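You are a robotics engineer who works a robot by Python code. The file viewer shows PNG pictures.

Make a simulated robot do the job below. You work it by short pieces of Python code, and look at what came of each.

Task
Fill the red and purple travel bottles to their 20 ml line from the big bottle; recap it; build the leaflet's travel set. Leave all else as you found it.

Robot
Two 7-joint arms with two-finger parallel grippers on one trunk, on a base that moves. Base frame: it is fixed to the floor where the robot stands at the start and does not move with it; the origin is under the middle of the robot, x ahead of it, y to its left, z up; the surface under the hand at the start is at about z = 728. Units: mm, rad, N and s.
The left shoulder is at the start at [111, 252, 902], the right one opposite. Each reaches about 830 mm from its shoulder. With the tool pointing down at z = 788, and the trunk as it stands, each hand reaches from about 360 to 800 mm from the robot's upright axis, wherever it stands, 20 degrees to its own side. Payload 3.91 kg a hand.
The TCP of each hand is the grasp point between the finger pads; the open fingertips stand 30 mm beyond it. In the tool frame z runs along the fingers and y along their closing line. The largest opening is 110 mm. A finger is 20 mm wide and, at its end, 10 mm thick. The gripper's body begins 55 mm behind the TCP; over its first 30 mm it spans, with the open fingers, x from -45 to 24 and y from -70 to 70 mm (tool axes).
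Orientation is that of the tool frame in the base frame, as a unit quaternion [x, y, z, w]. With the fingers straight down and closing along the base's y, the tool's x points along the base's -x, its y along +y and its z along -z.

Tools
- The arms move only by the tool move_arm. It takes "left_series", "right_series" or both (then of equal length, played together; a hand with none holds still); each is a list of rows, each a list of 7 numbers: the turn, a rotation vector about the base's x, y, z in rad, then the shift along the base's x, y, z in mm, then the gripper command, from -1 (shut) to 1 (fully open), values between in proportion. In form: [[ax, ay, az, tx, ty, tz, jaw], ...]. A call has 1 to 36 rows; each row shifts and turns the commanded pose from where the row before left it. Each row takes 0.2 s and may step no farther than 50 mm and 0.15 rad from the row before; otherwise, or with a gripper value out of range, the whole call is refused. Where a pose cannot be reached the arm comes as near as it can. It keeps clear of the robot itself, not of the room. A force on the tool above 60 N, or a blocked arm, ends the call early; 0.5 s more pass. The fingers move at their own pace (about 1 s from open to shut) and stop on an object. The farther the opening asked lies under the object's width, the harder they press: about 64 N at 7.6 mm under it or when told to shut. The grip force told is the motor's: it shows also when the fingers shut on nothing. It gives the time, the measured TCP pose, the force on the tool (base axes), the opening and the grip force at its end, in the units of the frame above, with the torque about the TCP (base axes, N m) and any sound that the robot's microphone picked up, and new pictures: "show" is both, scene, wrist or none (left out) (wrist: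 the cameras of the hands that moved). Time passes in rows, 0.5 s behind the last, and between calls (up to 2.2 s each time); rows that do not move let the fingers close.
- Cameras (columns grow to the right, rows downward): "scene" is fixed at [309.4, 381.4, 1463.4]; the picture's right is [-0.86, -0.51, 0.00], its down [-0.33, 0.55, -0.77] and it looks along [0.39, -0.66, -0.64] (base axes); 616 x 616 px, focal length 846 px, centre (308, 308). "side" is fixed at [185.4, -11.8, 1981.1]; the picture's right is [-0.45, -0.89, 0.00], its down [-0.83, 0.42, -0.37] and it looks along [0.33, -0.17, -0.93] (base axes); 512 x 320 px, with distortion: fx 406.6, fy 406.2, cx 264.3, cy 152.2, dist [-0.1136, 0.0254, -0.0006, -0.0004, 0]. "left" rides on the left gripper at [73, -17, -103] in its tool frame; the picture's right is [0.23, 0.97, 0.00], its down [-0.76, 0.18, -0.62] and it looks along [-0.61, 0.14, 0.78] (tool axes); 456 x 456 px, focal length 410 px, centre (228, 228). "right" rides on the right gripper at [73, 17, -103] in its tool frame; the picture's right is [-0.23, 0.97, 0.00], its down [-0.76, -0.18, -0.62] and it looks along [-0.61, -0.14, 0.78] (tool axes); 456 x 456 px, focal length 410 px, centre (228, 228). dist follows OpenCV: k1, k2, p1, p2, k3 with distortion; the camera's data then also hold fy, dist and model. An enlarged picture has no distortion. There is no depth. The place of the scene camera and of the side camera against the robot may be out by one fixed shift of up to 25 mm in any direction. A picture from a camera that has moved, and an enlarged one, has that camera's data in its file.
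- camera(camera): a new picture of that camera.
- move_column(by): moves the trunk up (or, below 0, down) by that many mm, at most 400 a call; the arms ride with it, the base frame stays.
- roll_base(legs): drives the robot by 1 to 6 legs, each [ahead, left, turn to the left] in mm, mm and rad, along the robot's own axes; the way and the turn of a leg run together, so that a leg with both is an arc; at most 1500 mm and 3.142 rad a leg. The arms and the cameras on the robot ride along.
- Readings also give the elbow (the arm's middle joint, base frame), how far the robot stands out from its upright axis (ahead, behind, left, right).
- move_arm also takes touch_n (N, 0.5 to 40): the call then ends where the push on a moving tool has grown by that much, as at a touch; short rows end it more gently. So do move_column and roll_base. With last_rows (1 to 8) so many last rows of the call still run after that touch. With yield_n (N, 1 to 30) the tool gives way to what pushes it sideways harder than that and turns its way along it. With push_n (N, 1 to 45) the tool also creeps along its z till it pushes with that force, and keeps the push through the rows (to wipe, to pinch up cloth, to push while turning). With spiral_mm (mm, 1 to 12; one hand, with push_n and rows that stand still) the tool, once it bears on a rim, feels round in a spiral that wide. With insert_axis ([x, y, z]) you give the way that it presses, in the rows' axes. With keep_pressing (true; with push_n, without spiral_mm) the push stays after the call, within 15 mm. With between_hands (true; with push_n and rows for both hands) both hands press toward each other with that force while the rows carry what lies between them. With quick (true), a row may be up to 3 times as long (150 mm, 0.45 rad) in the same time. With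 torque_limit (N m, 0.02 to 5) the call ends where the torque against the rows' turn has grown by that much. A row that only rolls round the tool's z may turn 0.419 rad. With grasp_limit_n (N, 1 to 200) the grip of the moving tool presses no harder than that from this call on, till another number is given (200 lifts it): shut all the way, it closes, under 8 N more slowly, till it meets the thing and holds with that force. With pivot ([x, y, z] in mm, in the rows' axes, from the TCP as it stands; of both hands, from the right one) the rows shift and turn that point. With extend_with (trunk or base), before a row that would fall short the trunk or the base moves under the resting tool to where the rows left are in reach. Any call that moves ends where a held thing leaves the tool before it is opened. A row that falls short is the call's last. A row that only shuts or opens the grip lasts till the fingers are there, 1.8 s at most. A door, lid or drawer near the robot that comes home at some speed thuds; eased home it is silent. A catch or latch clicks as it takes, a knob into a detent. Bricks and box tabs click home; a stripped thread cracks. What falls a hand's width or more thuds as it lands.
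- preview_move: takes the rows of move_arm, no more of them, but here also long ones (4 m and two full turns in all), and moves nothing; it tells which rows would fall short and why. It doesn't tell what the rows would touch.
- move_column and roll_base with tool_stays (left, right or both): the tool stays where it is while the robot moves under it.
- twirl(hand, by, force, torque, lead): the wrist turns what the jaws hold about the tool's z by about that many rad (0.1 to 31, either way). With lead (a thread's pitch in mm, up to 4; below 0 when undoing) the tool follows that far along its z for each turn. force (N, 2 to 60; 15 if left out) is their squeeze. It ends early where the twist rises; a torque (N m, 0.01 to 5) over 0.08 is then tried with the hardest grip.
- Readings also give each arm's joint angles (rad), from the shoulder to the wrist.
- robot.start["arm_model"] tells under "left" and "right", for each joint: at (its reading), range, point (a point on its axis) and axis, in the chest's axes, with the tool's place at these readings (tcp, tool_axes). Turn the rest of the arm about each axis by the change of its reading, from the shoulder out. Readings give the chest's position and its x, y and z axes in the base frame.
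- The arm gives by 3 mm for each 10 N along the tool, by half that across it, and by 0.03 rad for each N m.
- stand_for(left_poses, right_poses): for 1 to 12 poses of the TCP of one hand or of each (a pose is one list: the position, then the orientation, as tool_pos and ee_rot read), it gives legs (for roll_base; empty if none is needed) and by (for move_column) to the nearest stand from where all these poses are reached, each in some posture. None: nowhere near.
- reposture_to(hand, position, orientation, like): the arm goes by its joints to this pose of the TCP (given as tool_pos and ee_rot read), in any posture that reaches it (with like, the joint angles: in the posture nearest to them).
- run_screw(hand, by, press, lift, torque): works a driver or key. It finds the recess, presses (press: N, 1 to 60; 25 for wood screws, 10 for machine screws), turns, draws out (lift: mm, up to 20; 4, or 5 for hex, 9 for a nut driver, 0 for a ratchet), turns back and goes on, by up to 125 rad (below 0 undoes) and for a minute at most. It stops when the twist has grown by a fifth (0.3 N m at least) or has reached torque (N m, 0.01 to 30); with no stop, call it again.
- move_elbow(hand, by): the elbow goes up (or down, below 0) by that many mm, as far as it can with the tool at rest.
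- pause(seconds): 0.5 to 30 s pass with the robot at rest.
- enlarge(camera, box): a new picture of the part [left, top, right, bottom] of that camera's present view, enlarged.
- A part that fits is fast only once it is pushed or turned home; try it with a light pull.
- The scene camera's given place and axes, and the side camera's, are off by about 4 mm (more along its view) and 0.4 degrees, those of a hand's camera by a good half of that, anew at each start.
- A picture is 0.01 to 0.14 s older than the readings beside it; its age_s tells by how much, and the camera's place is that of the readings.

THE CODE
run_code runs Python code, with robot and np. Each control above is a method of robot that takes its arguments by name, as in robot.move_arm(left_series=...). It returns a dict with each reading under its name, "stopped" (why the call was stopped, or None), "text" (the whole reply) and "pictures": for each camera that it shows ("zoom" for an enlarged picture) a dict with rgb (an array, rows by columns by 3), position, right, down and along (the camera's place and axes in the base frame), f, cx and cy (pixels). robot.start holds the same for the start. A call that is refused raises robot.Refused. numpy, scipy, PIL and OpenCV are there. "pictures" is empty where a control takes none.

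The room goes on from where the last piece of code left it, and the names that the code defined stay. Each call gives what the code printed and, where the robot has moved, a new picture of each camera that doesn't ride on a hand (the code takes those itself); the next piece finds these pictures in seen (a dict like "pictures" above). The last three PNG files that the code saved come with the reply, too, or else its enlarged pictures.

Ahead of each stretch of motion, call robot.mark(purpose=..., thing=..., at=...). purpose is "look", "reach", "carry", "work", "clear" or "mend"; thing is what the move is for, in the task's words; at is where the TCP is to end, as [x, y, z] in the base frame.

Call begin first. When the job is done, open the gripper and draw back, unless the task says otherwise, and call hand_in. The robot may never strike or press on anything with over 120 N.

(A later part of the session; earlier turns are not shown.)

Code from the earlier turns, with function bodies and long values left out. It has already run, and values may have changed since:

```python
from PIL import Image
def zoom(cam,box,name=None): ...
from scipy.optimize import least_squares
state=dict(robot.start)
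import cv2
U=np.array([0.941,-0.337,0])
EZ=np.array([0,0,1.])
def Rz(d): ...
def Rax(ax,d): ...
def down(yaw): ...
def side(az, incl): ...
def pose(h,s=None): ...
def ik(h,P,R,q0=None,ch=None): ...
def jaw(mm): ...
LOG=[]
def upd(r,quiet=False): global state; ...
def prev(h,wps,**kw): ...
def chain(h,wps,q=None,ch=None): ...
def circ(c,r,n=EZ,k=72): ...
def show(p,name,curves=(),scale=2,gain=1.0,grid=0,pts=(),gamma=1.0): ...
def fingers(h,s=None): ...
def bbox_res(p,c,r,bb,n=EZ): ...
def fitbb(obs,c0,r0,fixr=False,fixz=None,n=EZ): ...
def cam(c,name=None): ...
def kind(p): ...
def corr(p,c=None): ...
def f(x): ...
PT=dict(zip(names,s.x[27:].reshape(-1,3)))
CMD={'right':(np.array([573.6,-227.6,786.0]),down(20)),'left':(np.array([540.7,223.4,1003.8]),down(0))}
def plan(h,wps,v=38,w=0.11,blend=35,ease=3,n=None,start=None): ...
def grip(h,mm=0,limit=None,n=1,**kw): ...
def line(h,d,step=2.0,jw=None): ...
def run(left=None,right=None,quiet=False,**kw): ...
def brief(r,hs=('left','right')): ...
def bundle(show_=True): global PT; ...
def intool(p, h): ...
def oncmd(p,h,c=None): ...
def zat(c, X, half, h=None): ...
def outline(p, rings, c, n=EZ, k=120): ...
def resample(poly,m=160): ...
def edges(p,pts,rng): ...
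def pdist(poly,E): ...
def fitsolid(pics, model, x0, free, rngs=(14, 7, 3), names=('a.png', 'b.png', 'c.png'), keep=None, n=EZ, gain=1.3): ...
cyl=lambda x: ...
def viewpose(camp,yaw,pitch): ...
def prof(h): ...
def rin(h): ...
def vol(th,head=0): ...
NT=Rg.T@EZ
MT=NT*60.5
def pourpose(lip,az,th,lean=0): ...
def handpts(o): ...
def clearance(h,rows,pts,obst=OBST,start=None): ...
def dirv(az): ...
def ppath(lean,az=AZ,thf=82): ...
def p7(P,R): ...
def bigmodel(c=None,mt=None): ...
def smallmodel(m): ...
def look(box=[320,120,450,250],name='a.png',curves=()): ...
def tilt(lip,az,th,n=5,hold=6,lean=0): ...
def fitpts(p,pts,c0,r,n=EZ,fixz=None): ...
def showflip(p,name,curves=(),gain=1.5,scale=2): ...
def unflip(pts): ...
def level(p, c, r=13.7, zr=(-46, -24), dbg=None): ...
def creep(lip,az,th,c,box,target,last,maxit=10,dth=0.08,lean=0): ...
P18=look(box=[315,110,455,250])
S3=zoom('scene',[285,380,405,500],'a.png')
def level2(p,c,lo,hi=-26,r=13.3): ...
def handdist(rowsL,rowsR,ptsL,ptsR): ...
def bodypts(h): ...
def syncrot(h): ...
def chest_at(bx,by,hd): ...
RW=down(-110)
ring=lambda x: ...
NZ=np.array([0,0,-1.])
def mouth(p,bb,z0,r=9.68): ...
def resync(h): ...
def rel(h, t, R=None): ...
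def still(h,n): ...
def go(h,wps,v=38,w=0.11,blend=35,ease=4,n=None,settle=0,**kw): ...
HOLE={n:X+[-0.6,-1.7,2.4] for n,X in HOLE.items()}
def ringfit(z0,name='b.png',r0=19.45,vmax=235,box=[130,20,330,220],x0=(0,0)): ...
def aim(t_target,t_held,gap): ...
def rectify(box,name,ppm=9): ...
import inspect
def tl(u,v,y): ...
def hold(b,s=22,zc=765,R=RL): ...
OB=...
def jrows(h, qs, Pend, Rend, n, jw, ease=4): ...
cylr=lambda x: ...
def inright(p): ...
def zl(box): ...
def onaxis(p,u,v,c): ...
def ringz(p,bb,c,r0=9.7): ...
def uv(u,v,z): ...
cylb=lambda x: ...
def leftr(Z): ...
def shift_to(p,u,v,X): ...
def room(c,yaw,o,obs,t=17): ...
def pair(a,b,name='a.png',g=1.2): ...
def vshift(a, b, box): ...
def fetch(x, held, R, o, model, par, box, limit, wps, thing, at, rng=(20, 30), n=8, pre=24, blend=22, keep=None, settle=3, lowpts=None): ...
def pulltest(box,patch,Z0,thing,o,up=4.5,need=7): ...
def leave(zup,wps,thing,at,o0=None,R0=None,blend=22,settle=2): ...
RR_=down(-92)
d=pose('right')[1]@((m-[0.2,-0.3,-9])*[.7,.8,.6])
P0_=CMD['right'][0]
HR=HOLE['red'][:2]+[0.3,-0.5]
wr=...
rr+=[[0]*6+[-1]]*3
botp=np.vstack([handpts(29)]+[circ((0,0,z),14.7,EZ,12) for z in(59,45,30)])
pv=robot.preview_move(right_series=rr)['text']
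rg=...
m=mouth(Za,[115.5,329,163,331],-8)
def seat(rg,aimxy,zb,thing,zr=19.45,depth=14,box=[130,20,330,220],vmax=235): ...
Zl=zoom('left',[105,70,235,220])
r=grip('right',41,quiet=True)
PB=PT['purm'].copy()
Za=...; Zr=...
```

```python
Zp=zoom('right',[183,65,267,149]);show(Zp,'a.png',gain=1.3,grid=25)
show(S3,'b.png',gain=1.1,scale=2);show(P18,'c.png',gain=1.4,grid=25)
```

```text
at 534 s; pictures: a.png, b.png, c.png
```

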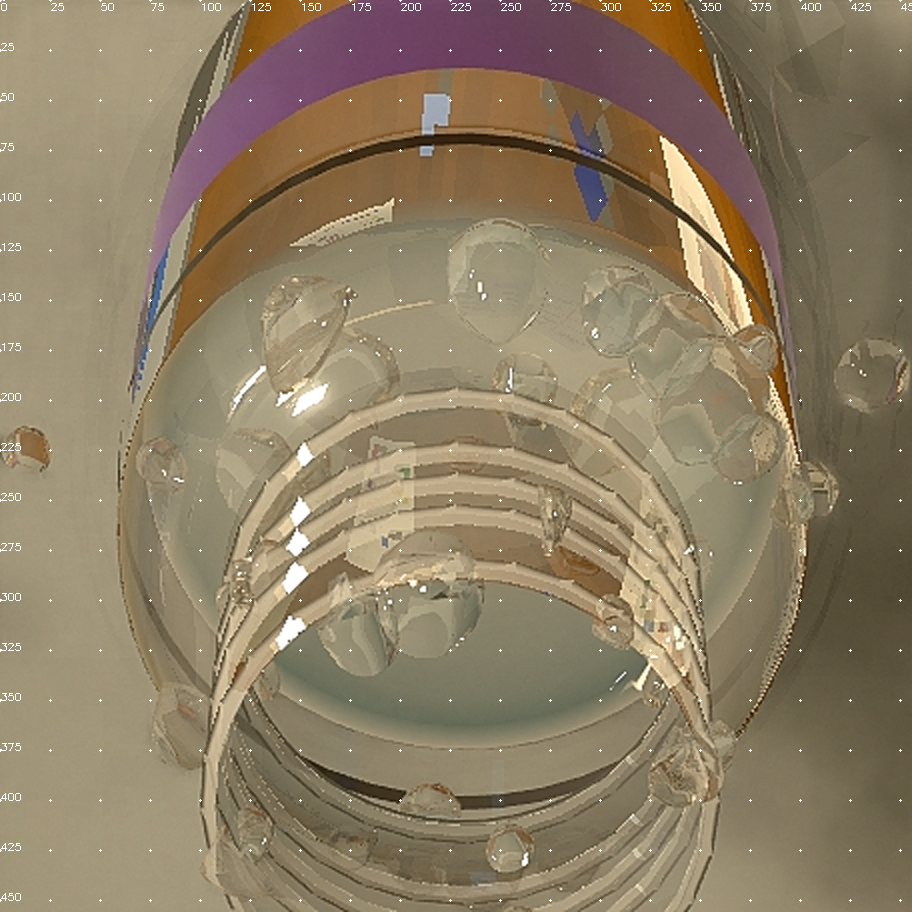

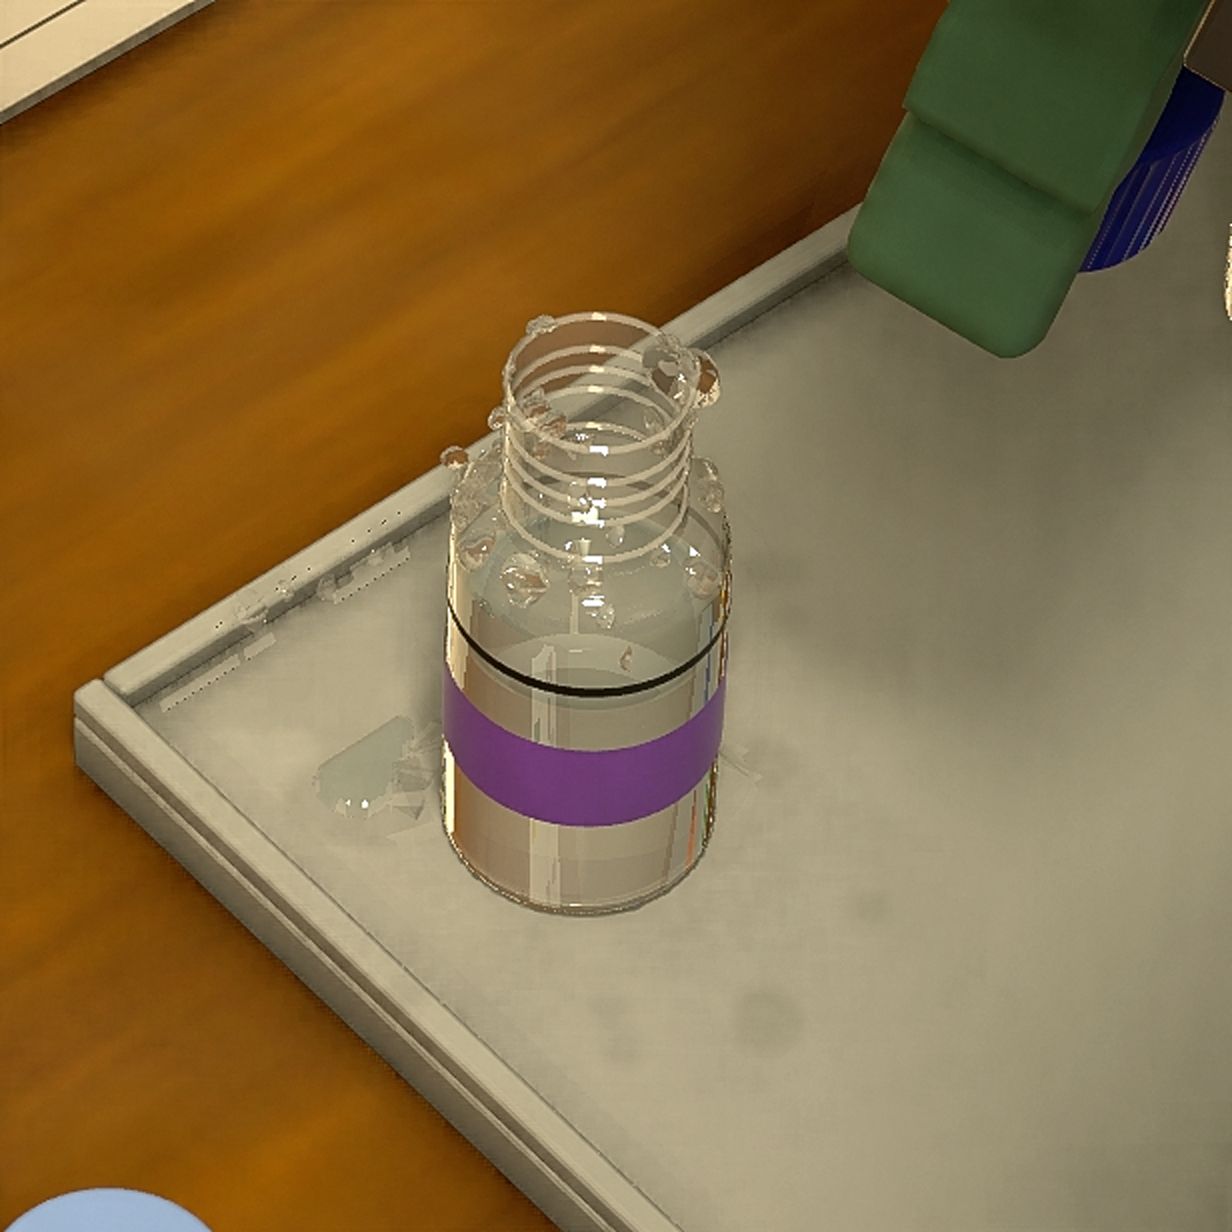

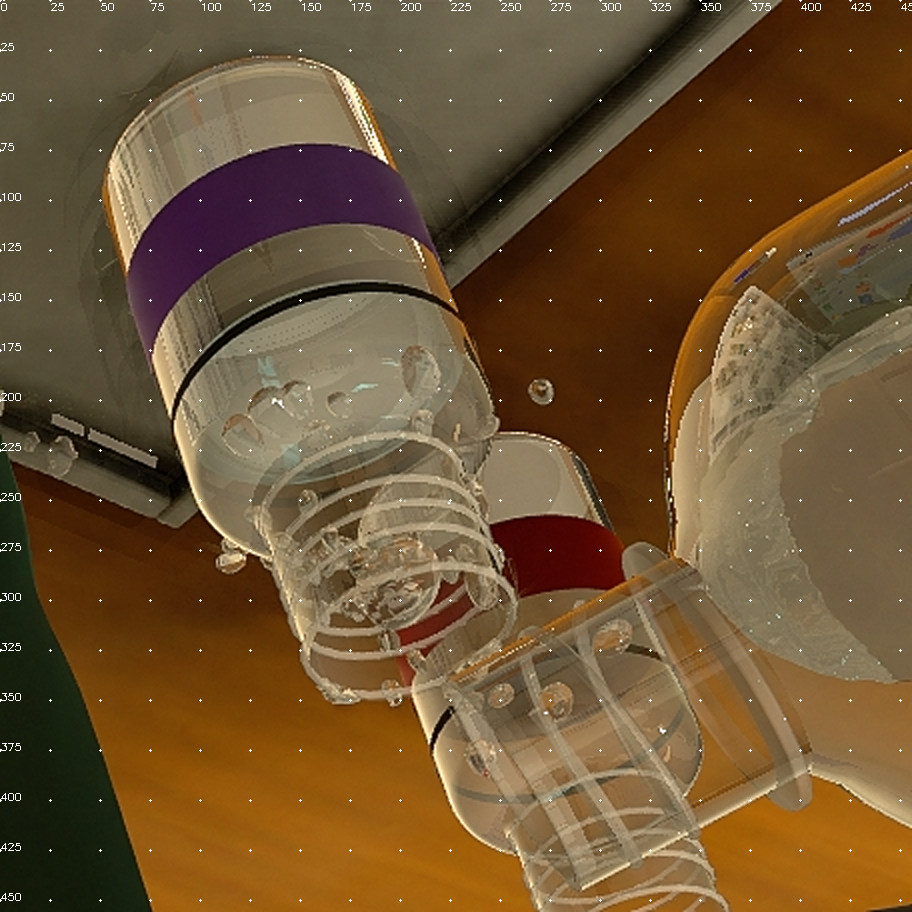

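```python
m=mouth(Za,[118,316.5,213.5,396],49)
def level(p,c,near,far,n=NZ,z0=None):
    # height (along tool z) and radius of a circle about the axis through c, from its top and bottom rows in the picture
    s=least_squares(lambda x:bbox_res(p,[c[0],c[1],x[0]],x[1],[None,None,near,far],n),[z0 or c[2]+30,14]);return np.round(s.x,2)
Pt=intool(Zp,'right')
for dx in(0,-0.4,0.4):
    c=m+[dx,0,0];print('purple line',level(Pt,c,69.5,401),'liquid',level(Pt,c,64.5,373.5))
Pz=intool(Za,'right');mr=np.array([-0.06,2.34,49.68])
print('red line',level(Pz,mr,45.5,299.5),'liquid',level(Pz,mr,54,293.5))
# red in the left camera: line and liquid
Lr=oncmd(Zr,'left',(CMD['left'][0],pose('left')[1]));mm=np.array(fitbb([(Lr,[150,324,27,115])],np.r_[HOLE['red'][:2],801],9.68,fixr=True)[0][:3]);print(mm)
print('red line',level(Lr,mm,232,368.5,EZ,770),'liquid',level(Lr,mm,239,361,EZ,770))
Image.fromarray(cv2.resize(np.clip((S3['rgb'][220:470,190:400].astype(float)-60)*2,0,255).astype(np.uint8),None,fx=4,fy=4,interpolation=cv2.INTER_CUBIC)).save('b.png')
```

```text
mouth in tool ([0.59, -0.95, 48.13, 9.68], [-0.01, 0.01, 0.01, -0.01, -0.0])
purple line [78.  14.6] liquid [81.8 13.8]
purple line [79.  14.7] liquid [82.8 13.8]
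purple line [77.1 14.5] liquid [80.8 13.7]
red line [79.7 14.7] liquid [79.6 13.9]
[587.9 306.5 800.6]
red line [770.9  14.7] liquid [770.8  13.1]
at 534 s; pictures: b.png
```

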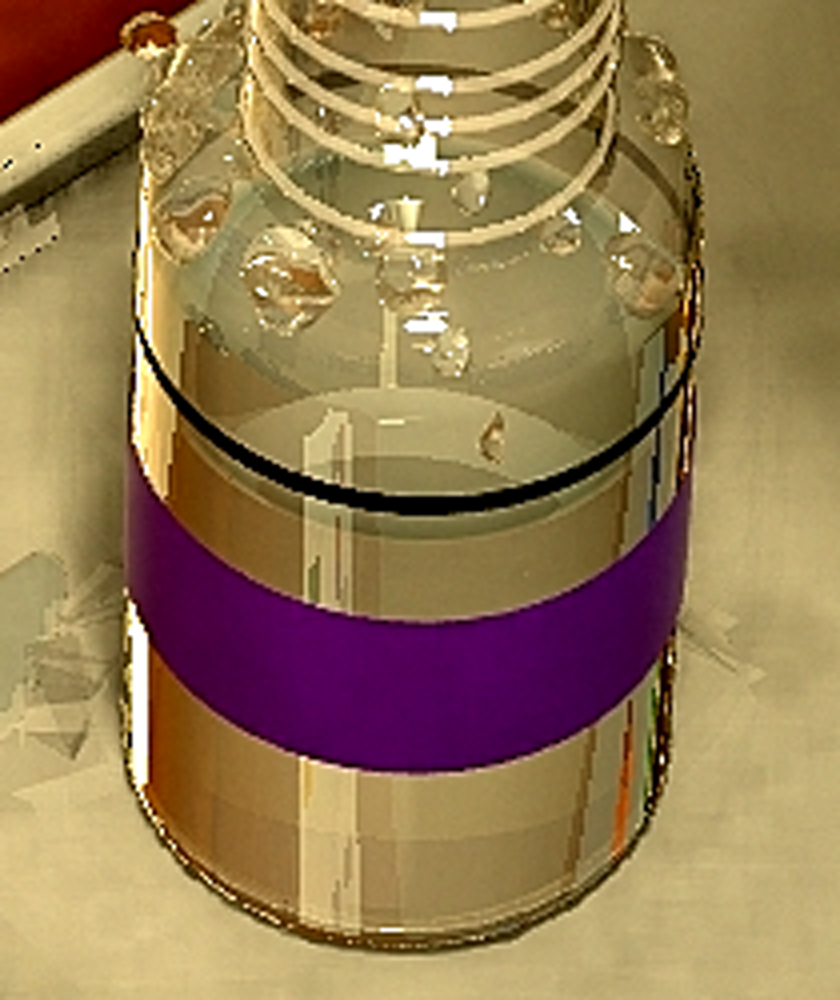

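```python
def desc(l,h):
    P,R=pose(h,l);z=R[:,2];return f"{np.round(P).astype(int).tolist()} az{np.degrees(np.arctan2(z[1],z[0])):.0f} in{np.degrees(-np.arcsin(np.clip(z[2],-1,1))):.0f} x{np.round(R[:,0],2).tolist()} o{l[h+'_opening']:.0f}"
for i,l in enumerate(LOG[:68]):
    if i>=5: print(i,l['clock'],'L',desc(l,'left'),'| R',desc(l,'right'),l.get('robot x, y, heading') if i in(5,6,7,8,9,10,11,12,20,40,55,56,57,58,59,60,61,62,63,64,65,66,67) else '')
import types
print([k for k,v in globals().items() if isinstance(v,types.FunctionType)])
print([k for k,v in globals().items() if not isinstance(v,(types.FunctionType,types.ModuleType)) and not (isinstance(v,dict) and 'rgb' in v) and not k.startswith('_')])
```

```text
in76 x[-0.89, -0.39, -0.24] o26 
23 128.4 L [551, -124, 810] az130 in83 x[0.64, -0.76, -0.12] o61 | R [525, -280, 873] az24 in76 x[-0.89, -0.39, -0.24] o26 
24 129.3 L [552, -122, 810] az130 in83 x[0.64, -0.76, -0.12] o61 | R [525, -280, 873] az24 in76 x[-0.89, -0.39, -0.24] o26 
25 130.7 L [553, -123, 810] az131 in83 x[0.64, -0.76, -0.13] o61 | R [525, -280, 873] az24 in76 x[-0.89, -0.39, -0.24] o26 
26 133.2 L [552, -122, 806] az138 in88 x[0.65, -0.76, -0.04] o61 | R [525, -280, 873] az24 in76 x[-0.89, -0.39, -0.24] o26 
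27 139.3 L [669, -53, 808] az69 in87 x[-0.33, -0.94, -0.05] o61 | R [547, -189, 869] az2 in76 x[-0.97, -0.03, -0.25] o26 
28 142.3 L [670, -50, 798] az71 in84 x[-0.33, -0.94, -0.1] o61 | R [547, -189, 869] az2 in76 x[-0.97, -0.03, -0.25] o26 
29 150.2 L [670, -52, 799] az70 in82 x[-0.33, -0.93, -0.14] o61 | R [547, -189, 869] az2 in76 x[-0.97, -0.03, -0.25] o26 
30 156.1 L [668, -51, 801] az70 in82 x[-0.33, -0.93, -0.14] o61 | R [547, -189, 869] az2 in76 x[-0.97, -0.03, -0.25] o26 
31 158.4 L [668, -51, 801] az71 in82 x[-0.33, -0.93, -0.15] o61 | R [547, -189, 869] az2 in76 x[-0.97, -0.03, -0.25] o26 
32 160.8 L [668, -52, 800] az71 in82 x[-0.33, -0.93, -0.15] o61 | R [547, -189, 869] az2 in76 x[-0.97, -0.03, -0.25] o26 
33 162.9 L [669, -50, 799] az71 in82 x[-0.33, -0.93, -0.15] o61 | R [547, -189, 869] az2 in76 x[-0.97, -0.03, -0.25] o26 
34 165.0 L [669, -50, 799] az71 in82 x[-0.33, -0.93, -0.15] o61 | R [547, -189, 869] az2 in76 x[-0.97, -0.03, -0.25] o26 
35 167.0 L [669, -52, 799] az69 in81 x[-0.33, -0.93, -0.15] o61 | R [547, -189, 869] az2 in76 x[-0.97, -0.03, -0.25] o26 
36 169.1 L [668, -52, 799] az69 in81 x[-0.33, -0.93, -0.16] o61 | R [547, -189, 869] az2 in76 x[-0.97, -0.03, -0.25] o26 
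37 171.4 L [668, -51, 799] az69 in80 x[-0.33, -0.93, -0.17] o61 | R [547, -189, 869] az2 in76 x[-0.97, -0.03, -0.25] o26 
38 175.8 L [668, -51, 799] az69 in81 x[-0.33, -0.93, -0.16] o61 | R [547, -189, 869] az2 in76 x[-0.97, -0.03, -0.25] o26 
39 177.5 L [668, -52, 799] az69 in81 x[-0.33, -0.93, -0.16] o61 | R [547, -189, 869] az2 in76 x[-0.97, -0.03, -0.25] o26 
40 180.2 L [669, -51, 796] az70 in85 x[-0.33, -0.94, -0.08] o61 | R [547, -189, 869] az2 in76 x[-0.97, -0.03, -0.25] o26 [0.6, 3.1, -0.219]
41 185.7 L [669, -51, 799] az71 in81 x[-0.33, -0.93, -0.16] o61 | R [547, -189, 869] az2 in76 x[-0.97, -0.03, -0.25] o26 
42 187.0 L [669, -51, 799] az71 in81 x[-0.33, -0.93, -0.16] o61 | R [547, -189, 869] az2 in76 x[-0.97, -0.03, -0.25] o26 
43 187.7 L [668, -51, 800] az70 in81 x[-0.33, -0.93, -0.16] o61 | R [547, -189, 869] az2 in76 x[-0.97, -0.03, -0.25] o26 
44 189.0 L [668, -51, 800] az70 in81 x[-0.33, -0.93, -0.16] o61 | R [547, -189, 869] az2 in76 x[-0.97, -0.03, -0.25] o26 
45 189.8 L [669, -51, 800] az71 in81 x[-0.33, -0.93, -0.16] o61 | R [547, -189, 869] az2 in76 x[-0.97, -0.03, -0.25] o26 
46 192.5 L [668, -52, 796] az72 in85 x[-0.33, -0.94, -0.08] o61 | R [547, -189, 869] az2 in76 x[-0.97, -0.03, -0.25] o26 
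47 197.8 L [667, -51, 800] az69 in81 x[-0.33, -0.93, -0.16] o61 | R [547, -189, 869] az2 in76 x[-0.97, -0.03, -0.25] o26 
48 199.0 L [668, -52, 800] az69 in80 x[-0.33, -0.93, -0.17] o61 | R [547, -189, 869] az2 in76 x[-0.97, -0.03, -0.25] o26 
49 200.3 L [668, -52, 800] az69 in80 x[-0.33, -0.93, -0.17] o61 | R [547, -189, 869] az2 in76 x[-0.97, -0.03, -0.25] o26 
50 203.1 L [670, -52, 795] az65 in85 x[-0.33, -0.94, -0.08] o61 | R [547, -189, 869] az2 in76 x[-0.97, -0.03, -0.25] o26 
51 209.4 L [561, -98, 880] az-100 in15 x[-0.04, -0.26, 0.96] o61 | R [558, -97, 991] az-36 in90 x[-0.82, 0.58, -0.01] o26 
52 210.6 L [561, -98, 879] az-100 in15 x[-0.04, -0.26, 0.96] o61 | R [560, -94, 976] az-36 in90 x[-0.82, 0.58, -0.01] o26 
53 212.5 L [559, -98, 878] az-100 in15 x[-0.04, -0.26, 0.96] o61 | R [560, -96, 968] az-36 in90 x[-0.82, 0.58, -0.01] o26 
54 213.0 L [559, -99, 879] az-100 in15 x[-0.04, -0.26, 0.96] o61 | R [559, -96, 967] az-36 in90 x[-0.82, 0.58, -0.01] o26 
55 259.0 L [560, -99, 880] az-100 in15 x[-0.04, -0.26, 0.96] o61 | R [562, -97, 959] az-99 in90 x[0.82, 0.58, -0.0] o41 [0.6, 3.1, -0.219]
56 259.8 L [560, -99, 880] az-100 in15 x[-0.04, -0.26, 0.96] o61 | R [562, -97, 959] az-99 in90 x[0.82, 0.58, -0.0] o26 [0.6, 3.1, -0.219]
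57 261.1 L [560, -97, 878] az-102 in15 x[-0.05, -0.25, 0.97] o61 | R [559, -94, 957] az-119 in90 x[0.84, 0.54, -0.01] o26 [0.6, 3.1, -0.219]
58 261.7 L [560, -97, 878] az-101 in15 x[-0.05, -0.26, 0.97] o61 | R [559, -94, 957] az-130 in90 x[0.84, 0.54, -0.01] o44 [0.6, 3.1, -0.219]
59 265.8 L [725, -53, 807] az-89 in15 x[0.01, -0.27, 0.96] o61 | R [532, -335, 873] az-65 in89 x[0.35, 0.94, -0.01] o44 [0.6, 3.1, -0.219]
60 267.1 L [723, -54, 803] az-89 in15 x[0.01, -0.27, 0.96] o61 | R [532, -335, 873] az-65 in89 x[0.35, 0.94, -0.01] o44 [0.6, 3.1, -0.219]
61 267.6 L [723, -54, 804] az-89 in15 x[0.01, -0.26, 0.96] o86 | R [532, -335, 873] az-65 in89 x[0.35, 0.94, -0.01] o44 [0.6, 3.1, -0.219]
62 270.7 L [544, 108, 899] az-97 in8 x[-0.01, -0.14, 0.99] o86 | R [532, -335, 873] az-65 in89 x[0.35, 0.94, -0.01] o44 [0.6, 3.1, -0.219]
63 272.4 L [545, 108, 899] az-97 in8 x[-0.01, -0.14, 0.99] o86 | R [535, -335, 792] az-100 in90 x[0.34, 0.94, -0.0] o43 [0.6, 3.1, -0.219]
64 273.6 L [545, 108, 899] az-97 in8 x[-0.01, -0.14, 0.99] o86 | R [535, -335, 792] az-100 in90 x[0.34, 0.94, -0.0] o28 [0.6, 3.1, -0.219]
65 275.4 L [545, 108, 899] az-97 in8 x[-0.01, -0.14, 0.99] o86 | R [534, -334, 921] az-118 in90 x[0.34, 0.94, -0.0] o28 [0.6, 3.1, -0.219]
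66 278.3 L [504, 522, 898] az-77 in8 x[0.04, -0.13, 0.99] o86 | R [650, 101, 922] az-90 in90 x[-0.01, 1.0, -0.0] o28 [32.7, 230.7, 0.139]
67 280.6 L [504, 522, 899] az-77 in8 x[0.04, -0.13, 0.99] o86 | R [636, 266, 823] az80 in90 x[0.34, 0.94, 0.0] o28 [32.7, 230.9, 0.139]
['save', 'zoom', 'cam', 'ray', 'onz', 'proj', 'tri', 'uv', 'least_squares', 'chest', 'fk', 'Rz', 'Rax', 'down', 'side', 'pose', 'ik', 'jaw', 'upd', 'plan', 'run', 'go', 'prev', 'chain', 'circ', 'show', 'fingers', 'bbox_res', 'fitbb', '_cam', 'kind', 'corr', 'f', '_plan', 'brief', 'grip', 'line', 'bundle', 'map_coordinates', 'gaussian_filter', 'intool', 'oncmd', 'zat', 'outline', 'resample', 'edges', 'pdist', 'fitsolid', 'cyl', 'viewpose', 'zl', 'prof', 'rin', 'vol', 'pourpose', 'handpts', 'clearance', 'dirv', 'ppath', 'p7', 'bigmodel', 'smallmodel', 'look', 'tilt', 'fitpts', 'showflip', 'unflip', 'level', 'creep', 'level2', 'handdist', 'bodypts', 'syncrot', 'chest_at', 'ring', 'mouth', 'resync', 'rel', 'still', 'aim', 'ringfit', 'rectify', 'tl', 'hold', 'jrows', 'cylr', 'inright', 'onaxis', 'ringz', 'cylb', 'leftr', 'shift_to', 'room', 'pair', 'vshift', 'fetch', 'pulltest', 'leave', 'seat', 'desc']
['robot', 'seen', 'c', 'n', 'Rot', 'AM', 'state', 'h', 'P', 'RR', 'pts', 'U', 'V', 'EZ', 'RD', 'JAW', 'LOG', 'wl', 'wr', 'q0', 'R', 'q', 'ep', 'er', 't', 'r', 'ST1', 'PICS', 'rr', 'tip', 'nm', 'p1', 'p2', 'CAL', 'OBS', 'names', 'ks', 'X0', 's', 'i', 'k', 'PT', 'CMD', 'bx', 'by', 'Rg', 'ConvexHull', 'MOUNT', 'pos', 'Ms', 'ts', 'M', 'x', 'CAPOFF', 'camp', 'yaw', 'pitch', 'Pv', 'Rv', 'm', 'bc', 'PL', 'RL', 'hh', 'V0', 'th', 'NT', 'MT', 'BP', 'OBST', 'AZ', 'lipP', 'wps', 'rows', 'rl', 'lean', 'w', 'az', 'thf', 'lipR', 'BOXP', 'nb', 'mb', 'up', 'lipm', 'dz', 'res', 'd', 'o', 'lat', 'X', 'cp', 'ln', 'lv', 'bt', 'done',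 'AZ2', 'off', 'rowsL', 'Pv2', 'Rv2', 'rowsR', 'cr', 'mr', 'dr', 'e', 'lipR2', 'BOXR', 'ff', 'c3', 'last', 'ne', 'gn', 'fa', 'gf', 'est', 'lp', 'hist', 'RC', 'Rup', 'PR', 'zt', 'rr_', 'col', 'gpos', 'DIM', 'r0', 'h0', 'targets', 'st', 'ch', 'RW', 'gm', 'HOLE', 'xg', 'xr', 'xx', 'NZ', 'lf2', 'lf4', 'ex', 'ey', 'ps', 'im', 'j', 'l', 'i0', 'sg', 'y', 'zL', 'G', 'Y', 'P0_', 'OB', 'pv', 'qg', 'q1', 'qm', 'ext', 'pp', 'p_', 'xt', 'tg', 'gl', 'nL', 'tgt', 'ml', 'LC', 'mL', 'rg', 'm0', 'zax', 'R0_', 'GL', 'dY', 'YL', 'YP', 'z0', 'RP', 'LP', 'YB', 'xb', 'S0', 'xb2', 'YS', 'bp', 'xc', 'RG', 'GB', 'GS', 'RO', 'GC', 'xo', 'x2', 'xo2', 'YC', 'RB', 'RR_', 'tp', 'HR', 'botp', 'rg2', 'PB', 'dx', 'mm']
at 534 s; pictures: none, as the robot has not moved
```

```python
for i,l in enumerate(LOG[:24]):
    if i>=6: print(i,l['clock'],'L',desc(l,'left'),'| R',desc(l,'right'),l.get('robot x, y, heading'),l.get('chest position'))
for i in(9,12,13,16,20,41,51,59): print(i,LOG[i]['left_joint angles'],LOG[i]['right_joint angles'],LOG[i]['chest position'],LOG[i].get('trunk travel left (down, up)'))
print(state['chest position'],state.get('trunk travel left (down, up)'),state['stands out'])
```

```text
6 15.2 L [541, 223, 1004] az0 in90 x[-1.0, 0.0, 0.0] o110 | R [604, -62, 992] az-20 in90 x[-0.76, 0.65, -0.0] o44 [0.3, 1.8, -0.003] [97.6, -0.6, 912.8]
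7 20.9 L [716, 51, 885] az-88 in15 x[0.01, -0.26, 0.97] o110 | R [604, -62, 992] az-47 in90 x[-0.76, 0.65, -0.0] o44 [0.3, 1.8, -0.003] [97.8, -0.5, 912.4]
8 23.4 L [722, -54, 803] az-88 in15 x[0.01, -0.26, 0.97] o88 | R [604, -62, 992] az-47 in90 x[-0.76, 0.65, -0.0] o44 [0.3, 1.8, -0.003] [97.7, -0.5, 912.4]
9 24.3 L [722, -54, 803] az-88 in15 x[0.01, -0.26, 0.97] o61 | R [604, -62, 992] az-47 in90 x[-0.76, 0.65, -0.0] o44 [0.3, 1.8, -0.003] [97.8, -0.6, 912.4]
10 26.9 L [606, -63, 880] az-88 in15 x[0.01, -0.26, 0.97] o61 | R [604, -62, 992] az-47 in90 x[-0.76, 0.65, -0.0] o44 [0.3, 1.8, -0.003] [97.7, -0.6, 912.9]
11 28.5 L [607, -63, 880] az-88 in15 x[0.01, -0.26, 0.97] o61 | R [604, -63, 954] az0 in90 x[-0.76, 0.65, 0.0] o42 [0.3, 1.8, -0.003] [97.7, -0.5, 912.9]
12 29.1 L [607, -63, 880] az-88 in15 x[0.01, -0.26, 0.97] o61 | R [606, -66, 954] az0 in90 x[-0.76, 0.65, 0.0] o34 [0.3, 1.8, -0.003] [97.8, -0.7, 912.9]
13 72.6 L [607, -64, 881] az-88 in15 x[0.01, -0.26, 0.97] o61 | R [606, -62, 964] az-17 in90 x[-0.94, -0.34, -0.0] o26 [0.3, 1.8, -0.003] [98.1, 0.0, 911.3]
14 75.6 L [607, -64, 881] az-88 in15 x[0.01, -0.26, 0.97] o61 | R [525, -280, 874] az23 in76 x[-0.89, -0.39, -0.24] o26 [0.3, 1.8, -0.003] [97.5, 0.0, 912.9]
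15 78.0 L [607, -62, 882] az-88 in15 x[0.01, -0.26, 0.97] o61 | R [525, -280, 874] az24 in76 x[-0.89, -0.39, -0.24] o26 [0.6, 3.1, -0.219] [95.6, -20.7, 912.8]
16 84.0 L [550, -123, 809] az-50 in88 x[0.65, -0.76, 0.03] o61 | R [525, -280, 873] az24 in76 x[-0.89, -0.39, -0.24] o26 [0.6, 3.1, -0.219] [95.7, -20.8, 912.3]
17 86.4 L [550, -121, 806] az130 in87 x[0.65, -0.76, -0.05] o61 | R [525, -280, 873] az24 in76 x[-0.89, -0.39, -0.24] o26 [0.6, 3.1, -0.219] [95.7, -20.8, 912.3]
18 89.5 L [552, -122, 809] az130 in85 x[0.64, -0.76, -0.09] o61 | R [525, -280, 873] az24 in76 x[-0.89, -0.39, -0.24] o26 [0.6, 3.1, -0.219] [95.7, -20.8, 912.3]
19 104.0 L [552, -122, 808] az129 in84 x[0.64, -0.76, -0.1] o61 | R [525, -280, 873] az24 in76 x[-0.89, -0.39, -0.24] o26 [0.6, 3.1, -0.219] [95.7, -20.8, 912.3]
20 107.2 L [553, -123, 809] az130 in83 x[0.64, -0.76, -0.11] o61 | R [525, -280, 873] az24 in76 x[-0.89, -0.39, -0.24] o26 [0.6, 3.1, -0.219] [95.7, -20.8, 912.3]
21 111.4 L [553, -123, 809] az130 in83 x[0.64, -0.76, -0.11] o61 | R [525, -280, 873] az24 in76 x[-0.89, -0.39, -0.24] o26 [0.6, 3.1, -0.219] [95.7, -20.8, 912.3]
22 124.3 L [553, -123, 809] az130 in83 x[0.64, -0.76, -0.11] o61 | R [525, -280, 873] az24 in76 x[-0.89, -0.39, -0.24] o26 [0.6, 3.1, -0.219] [95.7, -20.8, 912.3]
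23 128.4 L [551, -124, 810] az130 in83 x[0.64, -0.76, -0.12] o61 | R [525, -280, 873] az24 in76 x[-0.89, -0.39, -0.24] o26 [0.6, 3.1, -0.219] [95.7, -20.8, 912.3]
9 [2.147, 0.155, -1.386, 0.756, -0.539, 0.974, -1.375] [2.742, 0.122, -1.422, 0.937, -1.309, 1.99, -1.534] [97.8, -0.6, 912.4] [-163.0, 352.0]
12 [2.304, 0.459, -1.504, 1.52, -0.625, 0.574, -0.979] [2.677, 0.178, -1.431, 1.065, -1.323, 1.93, -1.482] [97.8, -0.7, 912.9] [-163.0, 352.0]
13 [2.314, 0.459, -1.503, 1.522, -0.625, 0.578, -0.972] [2.686, 0.15, -1.389, 1.019, -1.349, 1.969, -2.536] [98.1, 0.0, 911.3] [-163.0, 352.0]
16 [2.686, 0.168, -1.817, 1.438, -1.176, 1.431, 0.553] [2.505, 0.677, -1.377, 1.749, -1.456, 1.639, -2.676] [95.7, -20.8, 912.3] [-162.0, 352.0]
20 [2.66, 0.091, -1.82, 1.283, -1.103, 1.585, 0.476] [2.505, 0.677, -1.377, 1.749, -1.456, 1.637, -2.676] [95.7, -20.8, 912.3] [-162.0, 352.0]
41 [2.564, 0.164, -1.789, 1.04, -1.374, 1.667, -0.852] [2.541, 0.403, -1.431, 1.648, -1.531, 1.653, -2.142] [95.6, -21.7, 911.8] [-162.0, 352.0]
51 [2.112, 0.721, -1.236, 1.778, -0.867, 0.707, -0.794] [2.78, -0.052, -1.421, 0.904, -1.243, 1.953, -1.688] [95.0, -20.7, 912.0] [-162.0, 352.0]
59 [1.983, 0.572, -1.122, 1.171, -0.817, 0.915, -1.152] [2.557, 0.634, -1.475, 1.51, -1.375, 1.836, -0.524] [94.9, -20.6, 912.5] [-161.0, 353.0]
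[105.2, 237.8, 994.1] [-239.0, 275.0] [575.0, 322.0, 528.0, 629.0]
at 534 s; pictures: none, as the robot has not moved
```

```python
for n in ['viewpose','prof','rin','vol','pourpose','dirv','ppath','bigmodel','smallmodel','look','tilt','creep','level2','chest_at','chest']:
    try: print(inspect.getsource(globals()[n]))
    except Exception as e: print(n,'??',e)
for k in ['CAPOFF','V0','NT','MT','AZ','AZ2','lipP','lipR','lipR2','lean','thf','BOXP','BOXR','off','hist','Pv','Rv','Pv2','Rv2','RC','Rup','PR','PL','Rg','bc','DIM']:
    print(k,globals()[k] if not isinstance(globals()[k],np.ndarray) else np.round(globals()[k],3).tolist())
```

```text
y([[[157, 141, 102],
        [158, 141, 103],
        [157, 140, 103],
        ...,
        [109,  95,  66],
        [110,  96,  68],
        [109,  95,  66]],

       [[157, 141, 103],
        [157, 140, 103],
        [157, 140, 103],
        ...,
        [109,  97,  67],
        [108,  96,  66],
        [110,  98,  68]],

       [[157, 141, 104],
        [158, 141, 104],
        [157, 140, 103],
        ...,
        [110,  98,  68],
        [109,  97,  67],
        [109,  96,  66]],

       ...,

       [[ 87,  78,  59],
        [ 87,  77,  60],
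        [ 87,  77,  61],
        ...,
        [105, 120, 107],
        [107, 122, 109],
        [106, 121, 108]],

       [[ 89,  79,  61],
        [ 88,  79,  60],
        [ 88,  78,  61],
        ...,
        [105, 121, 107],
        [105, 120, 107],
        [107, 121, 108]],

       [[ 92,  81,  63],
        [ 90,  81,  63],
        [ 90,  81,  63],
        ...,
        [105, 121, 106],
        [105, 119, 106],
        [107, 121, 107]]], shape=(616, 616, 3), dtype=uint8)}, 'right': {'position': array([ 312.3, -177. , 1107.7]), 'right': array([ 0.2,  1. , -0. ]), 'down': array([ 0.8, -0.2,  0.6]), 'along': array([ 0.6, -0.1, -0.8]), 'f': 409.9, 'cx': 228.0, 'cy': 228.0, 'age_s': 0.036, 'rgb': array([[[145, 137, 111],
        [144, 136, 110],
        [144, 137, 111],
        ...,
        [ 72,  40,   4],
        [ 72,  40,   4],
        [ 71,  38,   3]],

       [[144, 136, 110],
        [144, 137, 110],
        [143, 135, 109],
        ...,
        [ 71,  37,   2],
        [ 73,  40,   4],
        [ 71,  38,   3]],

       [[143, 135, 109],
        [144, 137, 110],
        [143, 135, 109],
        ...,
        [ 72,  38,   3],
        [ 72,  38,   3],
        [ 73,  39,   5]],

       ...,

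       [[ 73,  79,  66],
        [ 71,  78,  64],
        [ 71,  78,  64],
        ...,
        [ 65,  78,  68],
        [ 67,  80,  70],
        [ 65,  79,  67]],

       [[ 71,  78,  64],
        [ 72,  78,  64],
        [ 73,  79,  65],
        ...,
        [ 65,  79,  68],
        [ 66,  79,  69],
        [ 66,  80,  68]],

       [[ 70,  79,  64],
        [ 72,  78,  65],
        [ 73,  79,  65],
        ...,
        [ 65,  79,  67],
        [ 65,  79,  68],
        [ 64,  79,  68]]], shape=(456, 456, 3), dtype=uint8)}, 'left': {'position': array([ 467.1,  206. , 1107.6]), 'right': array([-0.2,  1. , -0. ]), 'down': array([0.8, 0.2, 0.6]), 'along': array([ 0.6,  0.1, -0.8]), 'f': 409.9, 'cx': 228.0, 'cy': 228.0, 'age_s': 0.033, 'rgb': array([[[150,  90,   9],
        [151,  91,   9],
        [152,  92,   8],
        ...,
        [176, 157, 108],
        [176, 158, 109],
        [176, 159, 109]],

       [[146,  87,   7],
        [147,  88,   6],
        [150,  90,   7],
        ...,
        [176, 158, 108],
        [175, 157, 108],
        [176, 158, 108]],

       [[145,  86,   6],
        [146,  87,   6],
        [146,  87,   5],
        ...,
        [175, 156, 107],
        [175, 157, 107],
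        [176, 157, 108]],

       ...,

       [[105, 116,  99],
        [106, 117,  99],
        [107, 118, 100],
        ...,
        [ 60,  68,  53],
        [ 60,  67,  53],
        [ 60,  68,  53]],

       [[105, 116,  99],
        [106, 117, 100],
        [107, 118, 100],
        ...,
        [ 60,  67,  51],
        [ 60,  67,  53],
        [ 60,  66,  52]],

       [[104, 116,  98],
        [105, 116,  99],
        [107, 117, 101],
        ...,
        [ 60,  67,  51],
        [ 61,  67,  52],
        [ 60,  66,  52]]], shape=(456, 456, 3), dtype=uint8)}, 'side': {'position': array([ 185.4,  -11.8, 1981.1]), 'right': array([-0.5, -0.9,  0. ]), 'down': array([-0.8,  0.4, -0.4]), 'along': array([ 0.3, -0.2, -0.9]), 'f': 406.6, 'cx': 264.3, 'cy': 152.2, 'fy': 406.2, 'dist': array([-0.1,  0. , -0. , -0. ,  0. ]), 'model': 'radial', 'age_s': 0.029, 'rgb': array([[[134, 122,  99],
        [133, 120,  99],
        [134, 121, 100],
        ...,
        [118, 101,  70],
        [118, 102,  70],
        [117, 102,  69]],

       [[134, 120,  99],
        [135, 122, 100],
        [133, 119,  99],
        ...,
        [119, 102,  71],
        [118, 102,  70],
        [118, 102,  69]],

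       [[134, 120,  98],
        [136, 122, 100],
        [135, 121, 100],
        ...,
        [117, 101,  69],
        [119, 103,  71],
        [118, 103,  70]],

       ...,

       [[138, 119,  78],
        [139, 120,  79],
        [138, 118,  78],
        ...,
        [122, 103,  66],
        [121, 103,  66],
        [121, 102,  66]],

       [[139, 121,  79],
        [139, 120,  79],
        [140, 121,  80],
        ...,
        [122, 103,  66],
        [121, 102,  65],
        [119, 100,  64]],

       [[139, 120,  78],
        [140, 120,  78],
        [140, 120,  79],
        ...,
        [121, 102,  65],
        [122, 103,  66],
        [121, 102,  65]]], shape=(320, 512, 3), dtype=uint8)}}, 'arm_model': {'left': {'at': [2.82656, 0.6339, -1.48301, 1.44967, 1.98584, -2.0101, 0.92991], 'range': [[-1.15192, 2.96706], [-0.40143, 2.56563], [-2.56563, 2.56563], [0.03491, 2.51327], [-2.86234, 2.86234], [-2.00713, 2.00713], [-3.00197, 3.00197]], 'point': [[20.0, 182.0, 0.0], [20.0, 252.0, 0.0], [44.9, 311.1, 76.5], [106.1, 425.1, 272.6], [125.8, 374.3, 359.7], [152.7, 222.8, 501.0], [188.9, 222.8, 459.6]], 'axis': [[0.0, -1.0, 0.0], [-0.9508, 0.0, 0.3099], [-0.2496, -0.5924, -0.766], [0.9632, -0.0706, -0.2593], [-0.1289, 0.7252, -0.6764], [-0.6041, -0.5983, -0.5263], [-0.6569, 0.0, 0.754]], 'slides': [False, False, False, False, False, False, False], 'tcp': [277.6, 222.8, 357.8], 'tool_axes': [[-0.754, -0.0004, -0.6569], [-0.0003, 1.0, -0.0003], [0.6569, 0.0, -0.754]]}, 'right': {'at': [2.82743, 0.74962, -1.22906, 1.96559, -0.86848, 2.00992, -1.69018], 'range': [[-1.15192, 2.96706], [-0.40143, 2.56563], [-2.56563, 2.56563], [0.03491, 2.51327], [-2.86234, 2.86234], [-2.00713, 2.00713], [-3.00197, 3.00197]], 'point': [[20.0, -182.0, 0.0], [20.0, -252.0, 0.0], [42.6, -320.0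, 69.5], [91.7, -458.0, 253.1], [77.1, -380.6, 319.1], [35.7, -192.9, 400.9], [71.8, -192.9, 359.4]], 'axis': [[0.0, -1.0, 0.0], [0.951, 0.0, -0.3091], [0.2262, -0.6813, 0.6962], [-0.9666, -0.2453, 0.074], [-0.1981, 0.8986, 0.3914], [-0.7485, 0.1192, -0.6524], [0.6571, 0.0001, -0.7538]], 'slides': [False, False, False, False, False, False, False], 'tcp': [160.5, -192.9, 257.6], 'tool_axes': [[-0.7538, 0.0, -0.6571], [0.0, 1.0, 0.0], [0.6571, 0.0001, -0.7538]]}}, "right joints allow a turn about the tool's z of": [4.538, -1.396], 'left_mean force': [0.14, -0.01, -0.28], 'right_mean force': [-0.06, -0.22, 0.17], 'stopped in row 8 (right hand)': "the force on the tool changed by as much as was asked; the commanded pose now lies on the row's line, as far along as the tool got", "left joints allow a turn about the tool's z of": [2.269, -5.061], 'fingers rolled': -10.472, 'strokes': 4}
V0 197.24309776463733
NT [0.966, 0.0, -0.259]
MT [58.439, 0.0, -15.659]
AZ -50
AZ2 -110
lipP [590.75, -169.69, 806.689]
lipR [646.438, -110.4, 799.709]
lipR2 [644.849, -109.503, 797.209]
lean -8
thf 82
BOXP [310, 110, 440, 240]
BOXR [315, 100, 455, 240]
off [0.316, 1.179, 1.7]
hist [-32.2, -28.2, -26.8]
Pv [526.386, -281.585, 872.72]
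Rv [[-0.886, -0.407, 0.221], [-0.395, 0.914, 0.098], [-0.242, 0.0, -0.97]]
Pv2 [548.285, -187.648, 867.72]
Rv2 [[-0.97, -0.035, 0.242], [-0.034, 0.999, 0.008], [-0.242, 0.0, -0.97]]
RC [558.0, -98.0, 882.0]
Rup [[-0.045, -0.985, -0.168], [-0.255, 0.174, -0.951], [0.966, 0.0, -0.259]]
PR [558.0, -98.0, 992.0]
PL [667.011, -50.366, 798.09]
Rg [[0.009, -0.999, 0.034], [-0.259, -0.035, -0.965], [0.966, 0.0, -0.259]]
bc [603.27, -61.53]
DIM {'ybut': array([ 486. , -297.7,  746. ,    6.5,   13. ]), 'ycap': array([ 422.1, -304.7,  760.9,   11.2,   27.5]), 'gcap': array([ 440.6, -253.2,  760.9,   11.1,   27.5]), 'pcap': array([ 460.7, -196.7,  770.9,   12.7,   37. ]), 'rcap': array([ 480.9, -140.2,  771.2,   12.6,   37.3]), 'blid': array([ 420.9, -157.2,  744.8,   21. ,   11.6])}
at 534 s; pictures: none, as the robot has not moved
```

```python
def tiltof(l):
    P,R=pose('left',l);nb=R@NT;return round(float(np.degrees(np.arccos(nb[2]))),2),np.round(P+R@MT,1).tolist()
for i in range(16,51): print(i,LOG[i]['clock'],tiltof(LOG[i]),LOG[i].get('left_mean force'))
```

```text
16 84.0 (73.1, [587.7, -167.0, 826.9]) None
17 86.4 (77.67, [588.5, -166.4, 818.4]) None
18 89.5 (80.33, [590.0, -167.7, 818.8]) [-0.19, 0.1, -2.18]
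19 104.0 (80.64, [590.2, -167.2, 817.6]) None
20 107.2 (81.56, [591.9, -169.0, 818.0]) None
21 111.4 (81.56, [592.0, -168.9, 818.1]) [0.07, -0.01, -1.99]
22 124.3 (81.56, [592.1, -169.0, 818.2]) [0.07, 0.0, -2.01]
23 128.4 (81.97, [589.5, -169.5, 818.2]) [0.09, 0.11, -2.06]
24 129.3 (81.97, [590.8, -168.2, 818.5]) None
25 130.7 (82.44, [591.3, -168.8, 818.2]) None
26 133.2 (77.37, [590.6, -167.2, 819.5]) [0.11, 0.06, -1.72]
27 139.3 (77.89, [649.3, -108.9, 820.3]) None
28 142.3 (80.76, [649.7, -106.2, 807.3]) None
29 150.2 (82.82, [649.5, -108.1, 806.5]) None
30 156.1 (82.82, [648.3, -107.5, 808.5]) None
31 158.4 (83.47, [648.1, -108.1, 807.6]) None
32 160.8 (83.47, [648.4, -108.5, 806.4]) None
33 162.9 (83.47, [649.2, -106.6, 806.1]) None
34 165.0 (83.47, [649.4, -106.7, 805.7]) None
35 167.0 (83.69, [649.3, -108.2, 806.1]) None
36 169.1 (83.93, [648.1, -108.4, 805.3]) None
37 171.4 (84.51, [647.9, -107.9, 804.9]) None
38 175.8 (84.35, [647.9, -107.9, 805.0]) [0.67, 0.0, -1.77]
39 177.5 (84.26, [648.3, -108.2, 805.1]) None
40 180.2 (79.87, [649.1, -107.0, 806.5]) [-0.06, 0.01, -1.95]
41 185.7 (84.14, [649.3, -107.7, 805.6]) None
42 187.0 (84.04, [649.2, -107.7, 805.6]) [-0.19, 0.06, -0.48]
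43 187.7 (84.22, [648.4, -108.2, 805.9]) None
44 189.0 (84.22, [648.4, -108.2, 806.0]) None
45 189.8 (84.04, [648.5, -108.0, 805.9]) None
46 192.5 (79.58, [648.4, -108.6, 807.4]) [-0.05, -0.31, -1.7]
47 197.8 (84.41, [646.6, -108.0, 805.7]) None
48 199.0 (84.83, [647.7, -108.6, 805.2]) None
49 200.3 (84.83, [647.7, -108.6, 805.2]) None
50 203.1 (79.76, [649.8, -107.8, 806.1]) [0.07, -0.02, -1.79]
at 534 s; pictures: none, as the robot has not moved
```

```python
def tile(ps,name,k=3,g=1.5,s=520):
    th=[]
    for nm in ps:
        p=globals()[nm] if isinstance(nm,str) else nm
        im=cv2.resize(np.clip(p['rgb']*g,0,255).astype(np.uint8)[::-1,::-1],(s,s),interpolation=cv2.INTER_CUBIC)
        if isinstance(nm,str): cv2.putText(im,nm,(4,20),0,0.7,(255,255,0),2)
        th.append(im)
    while len(th)%k: th.append(np.zeros((s,s,3),np.uint8))
    Image.fromarray(np.vstack([np.hstack(th[i:i+k]) for i in range(0,len(th),k)])).save(name)
tile(['P1','P2','P3','P4','P7','P9'],'a.png');tile(['P11','P13','P14','P15','P17','P18'],'b.png');tile(['P21','P23','P24','P25','P26','P27'],'c.png')
```

```text
at 534 s; pictures: a.png, b.png, c.png
```

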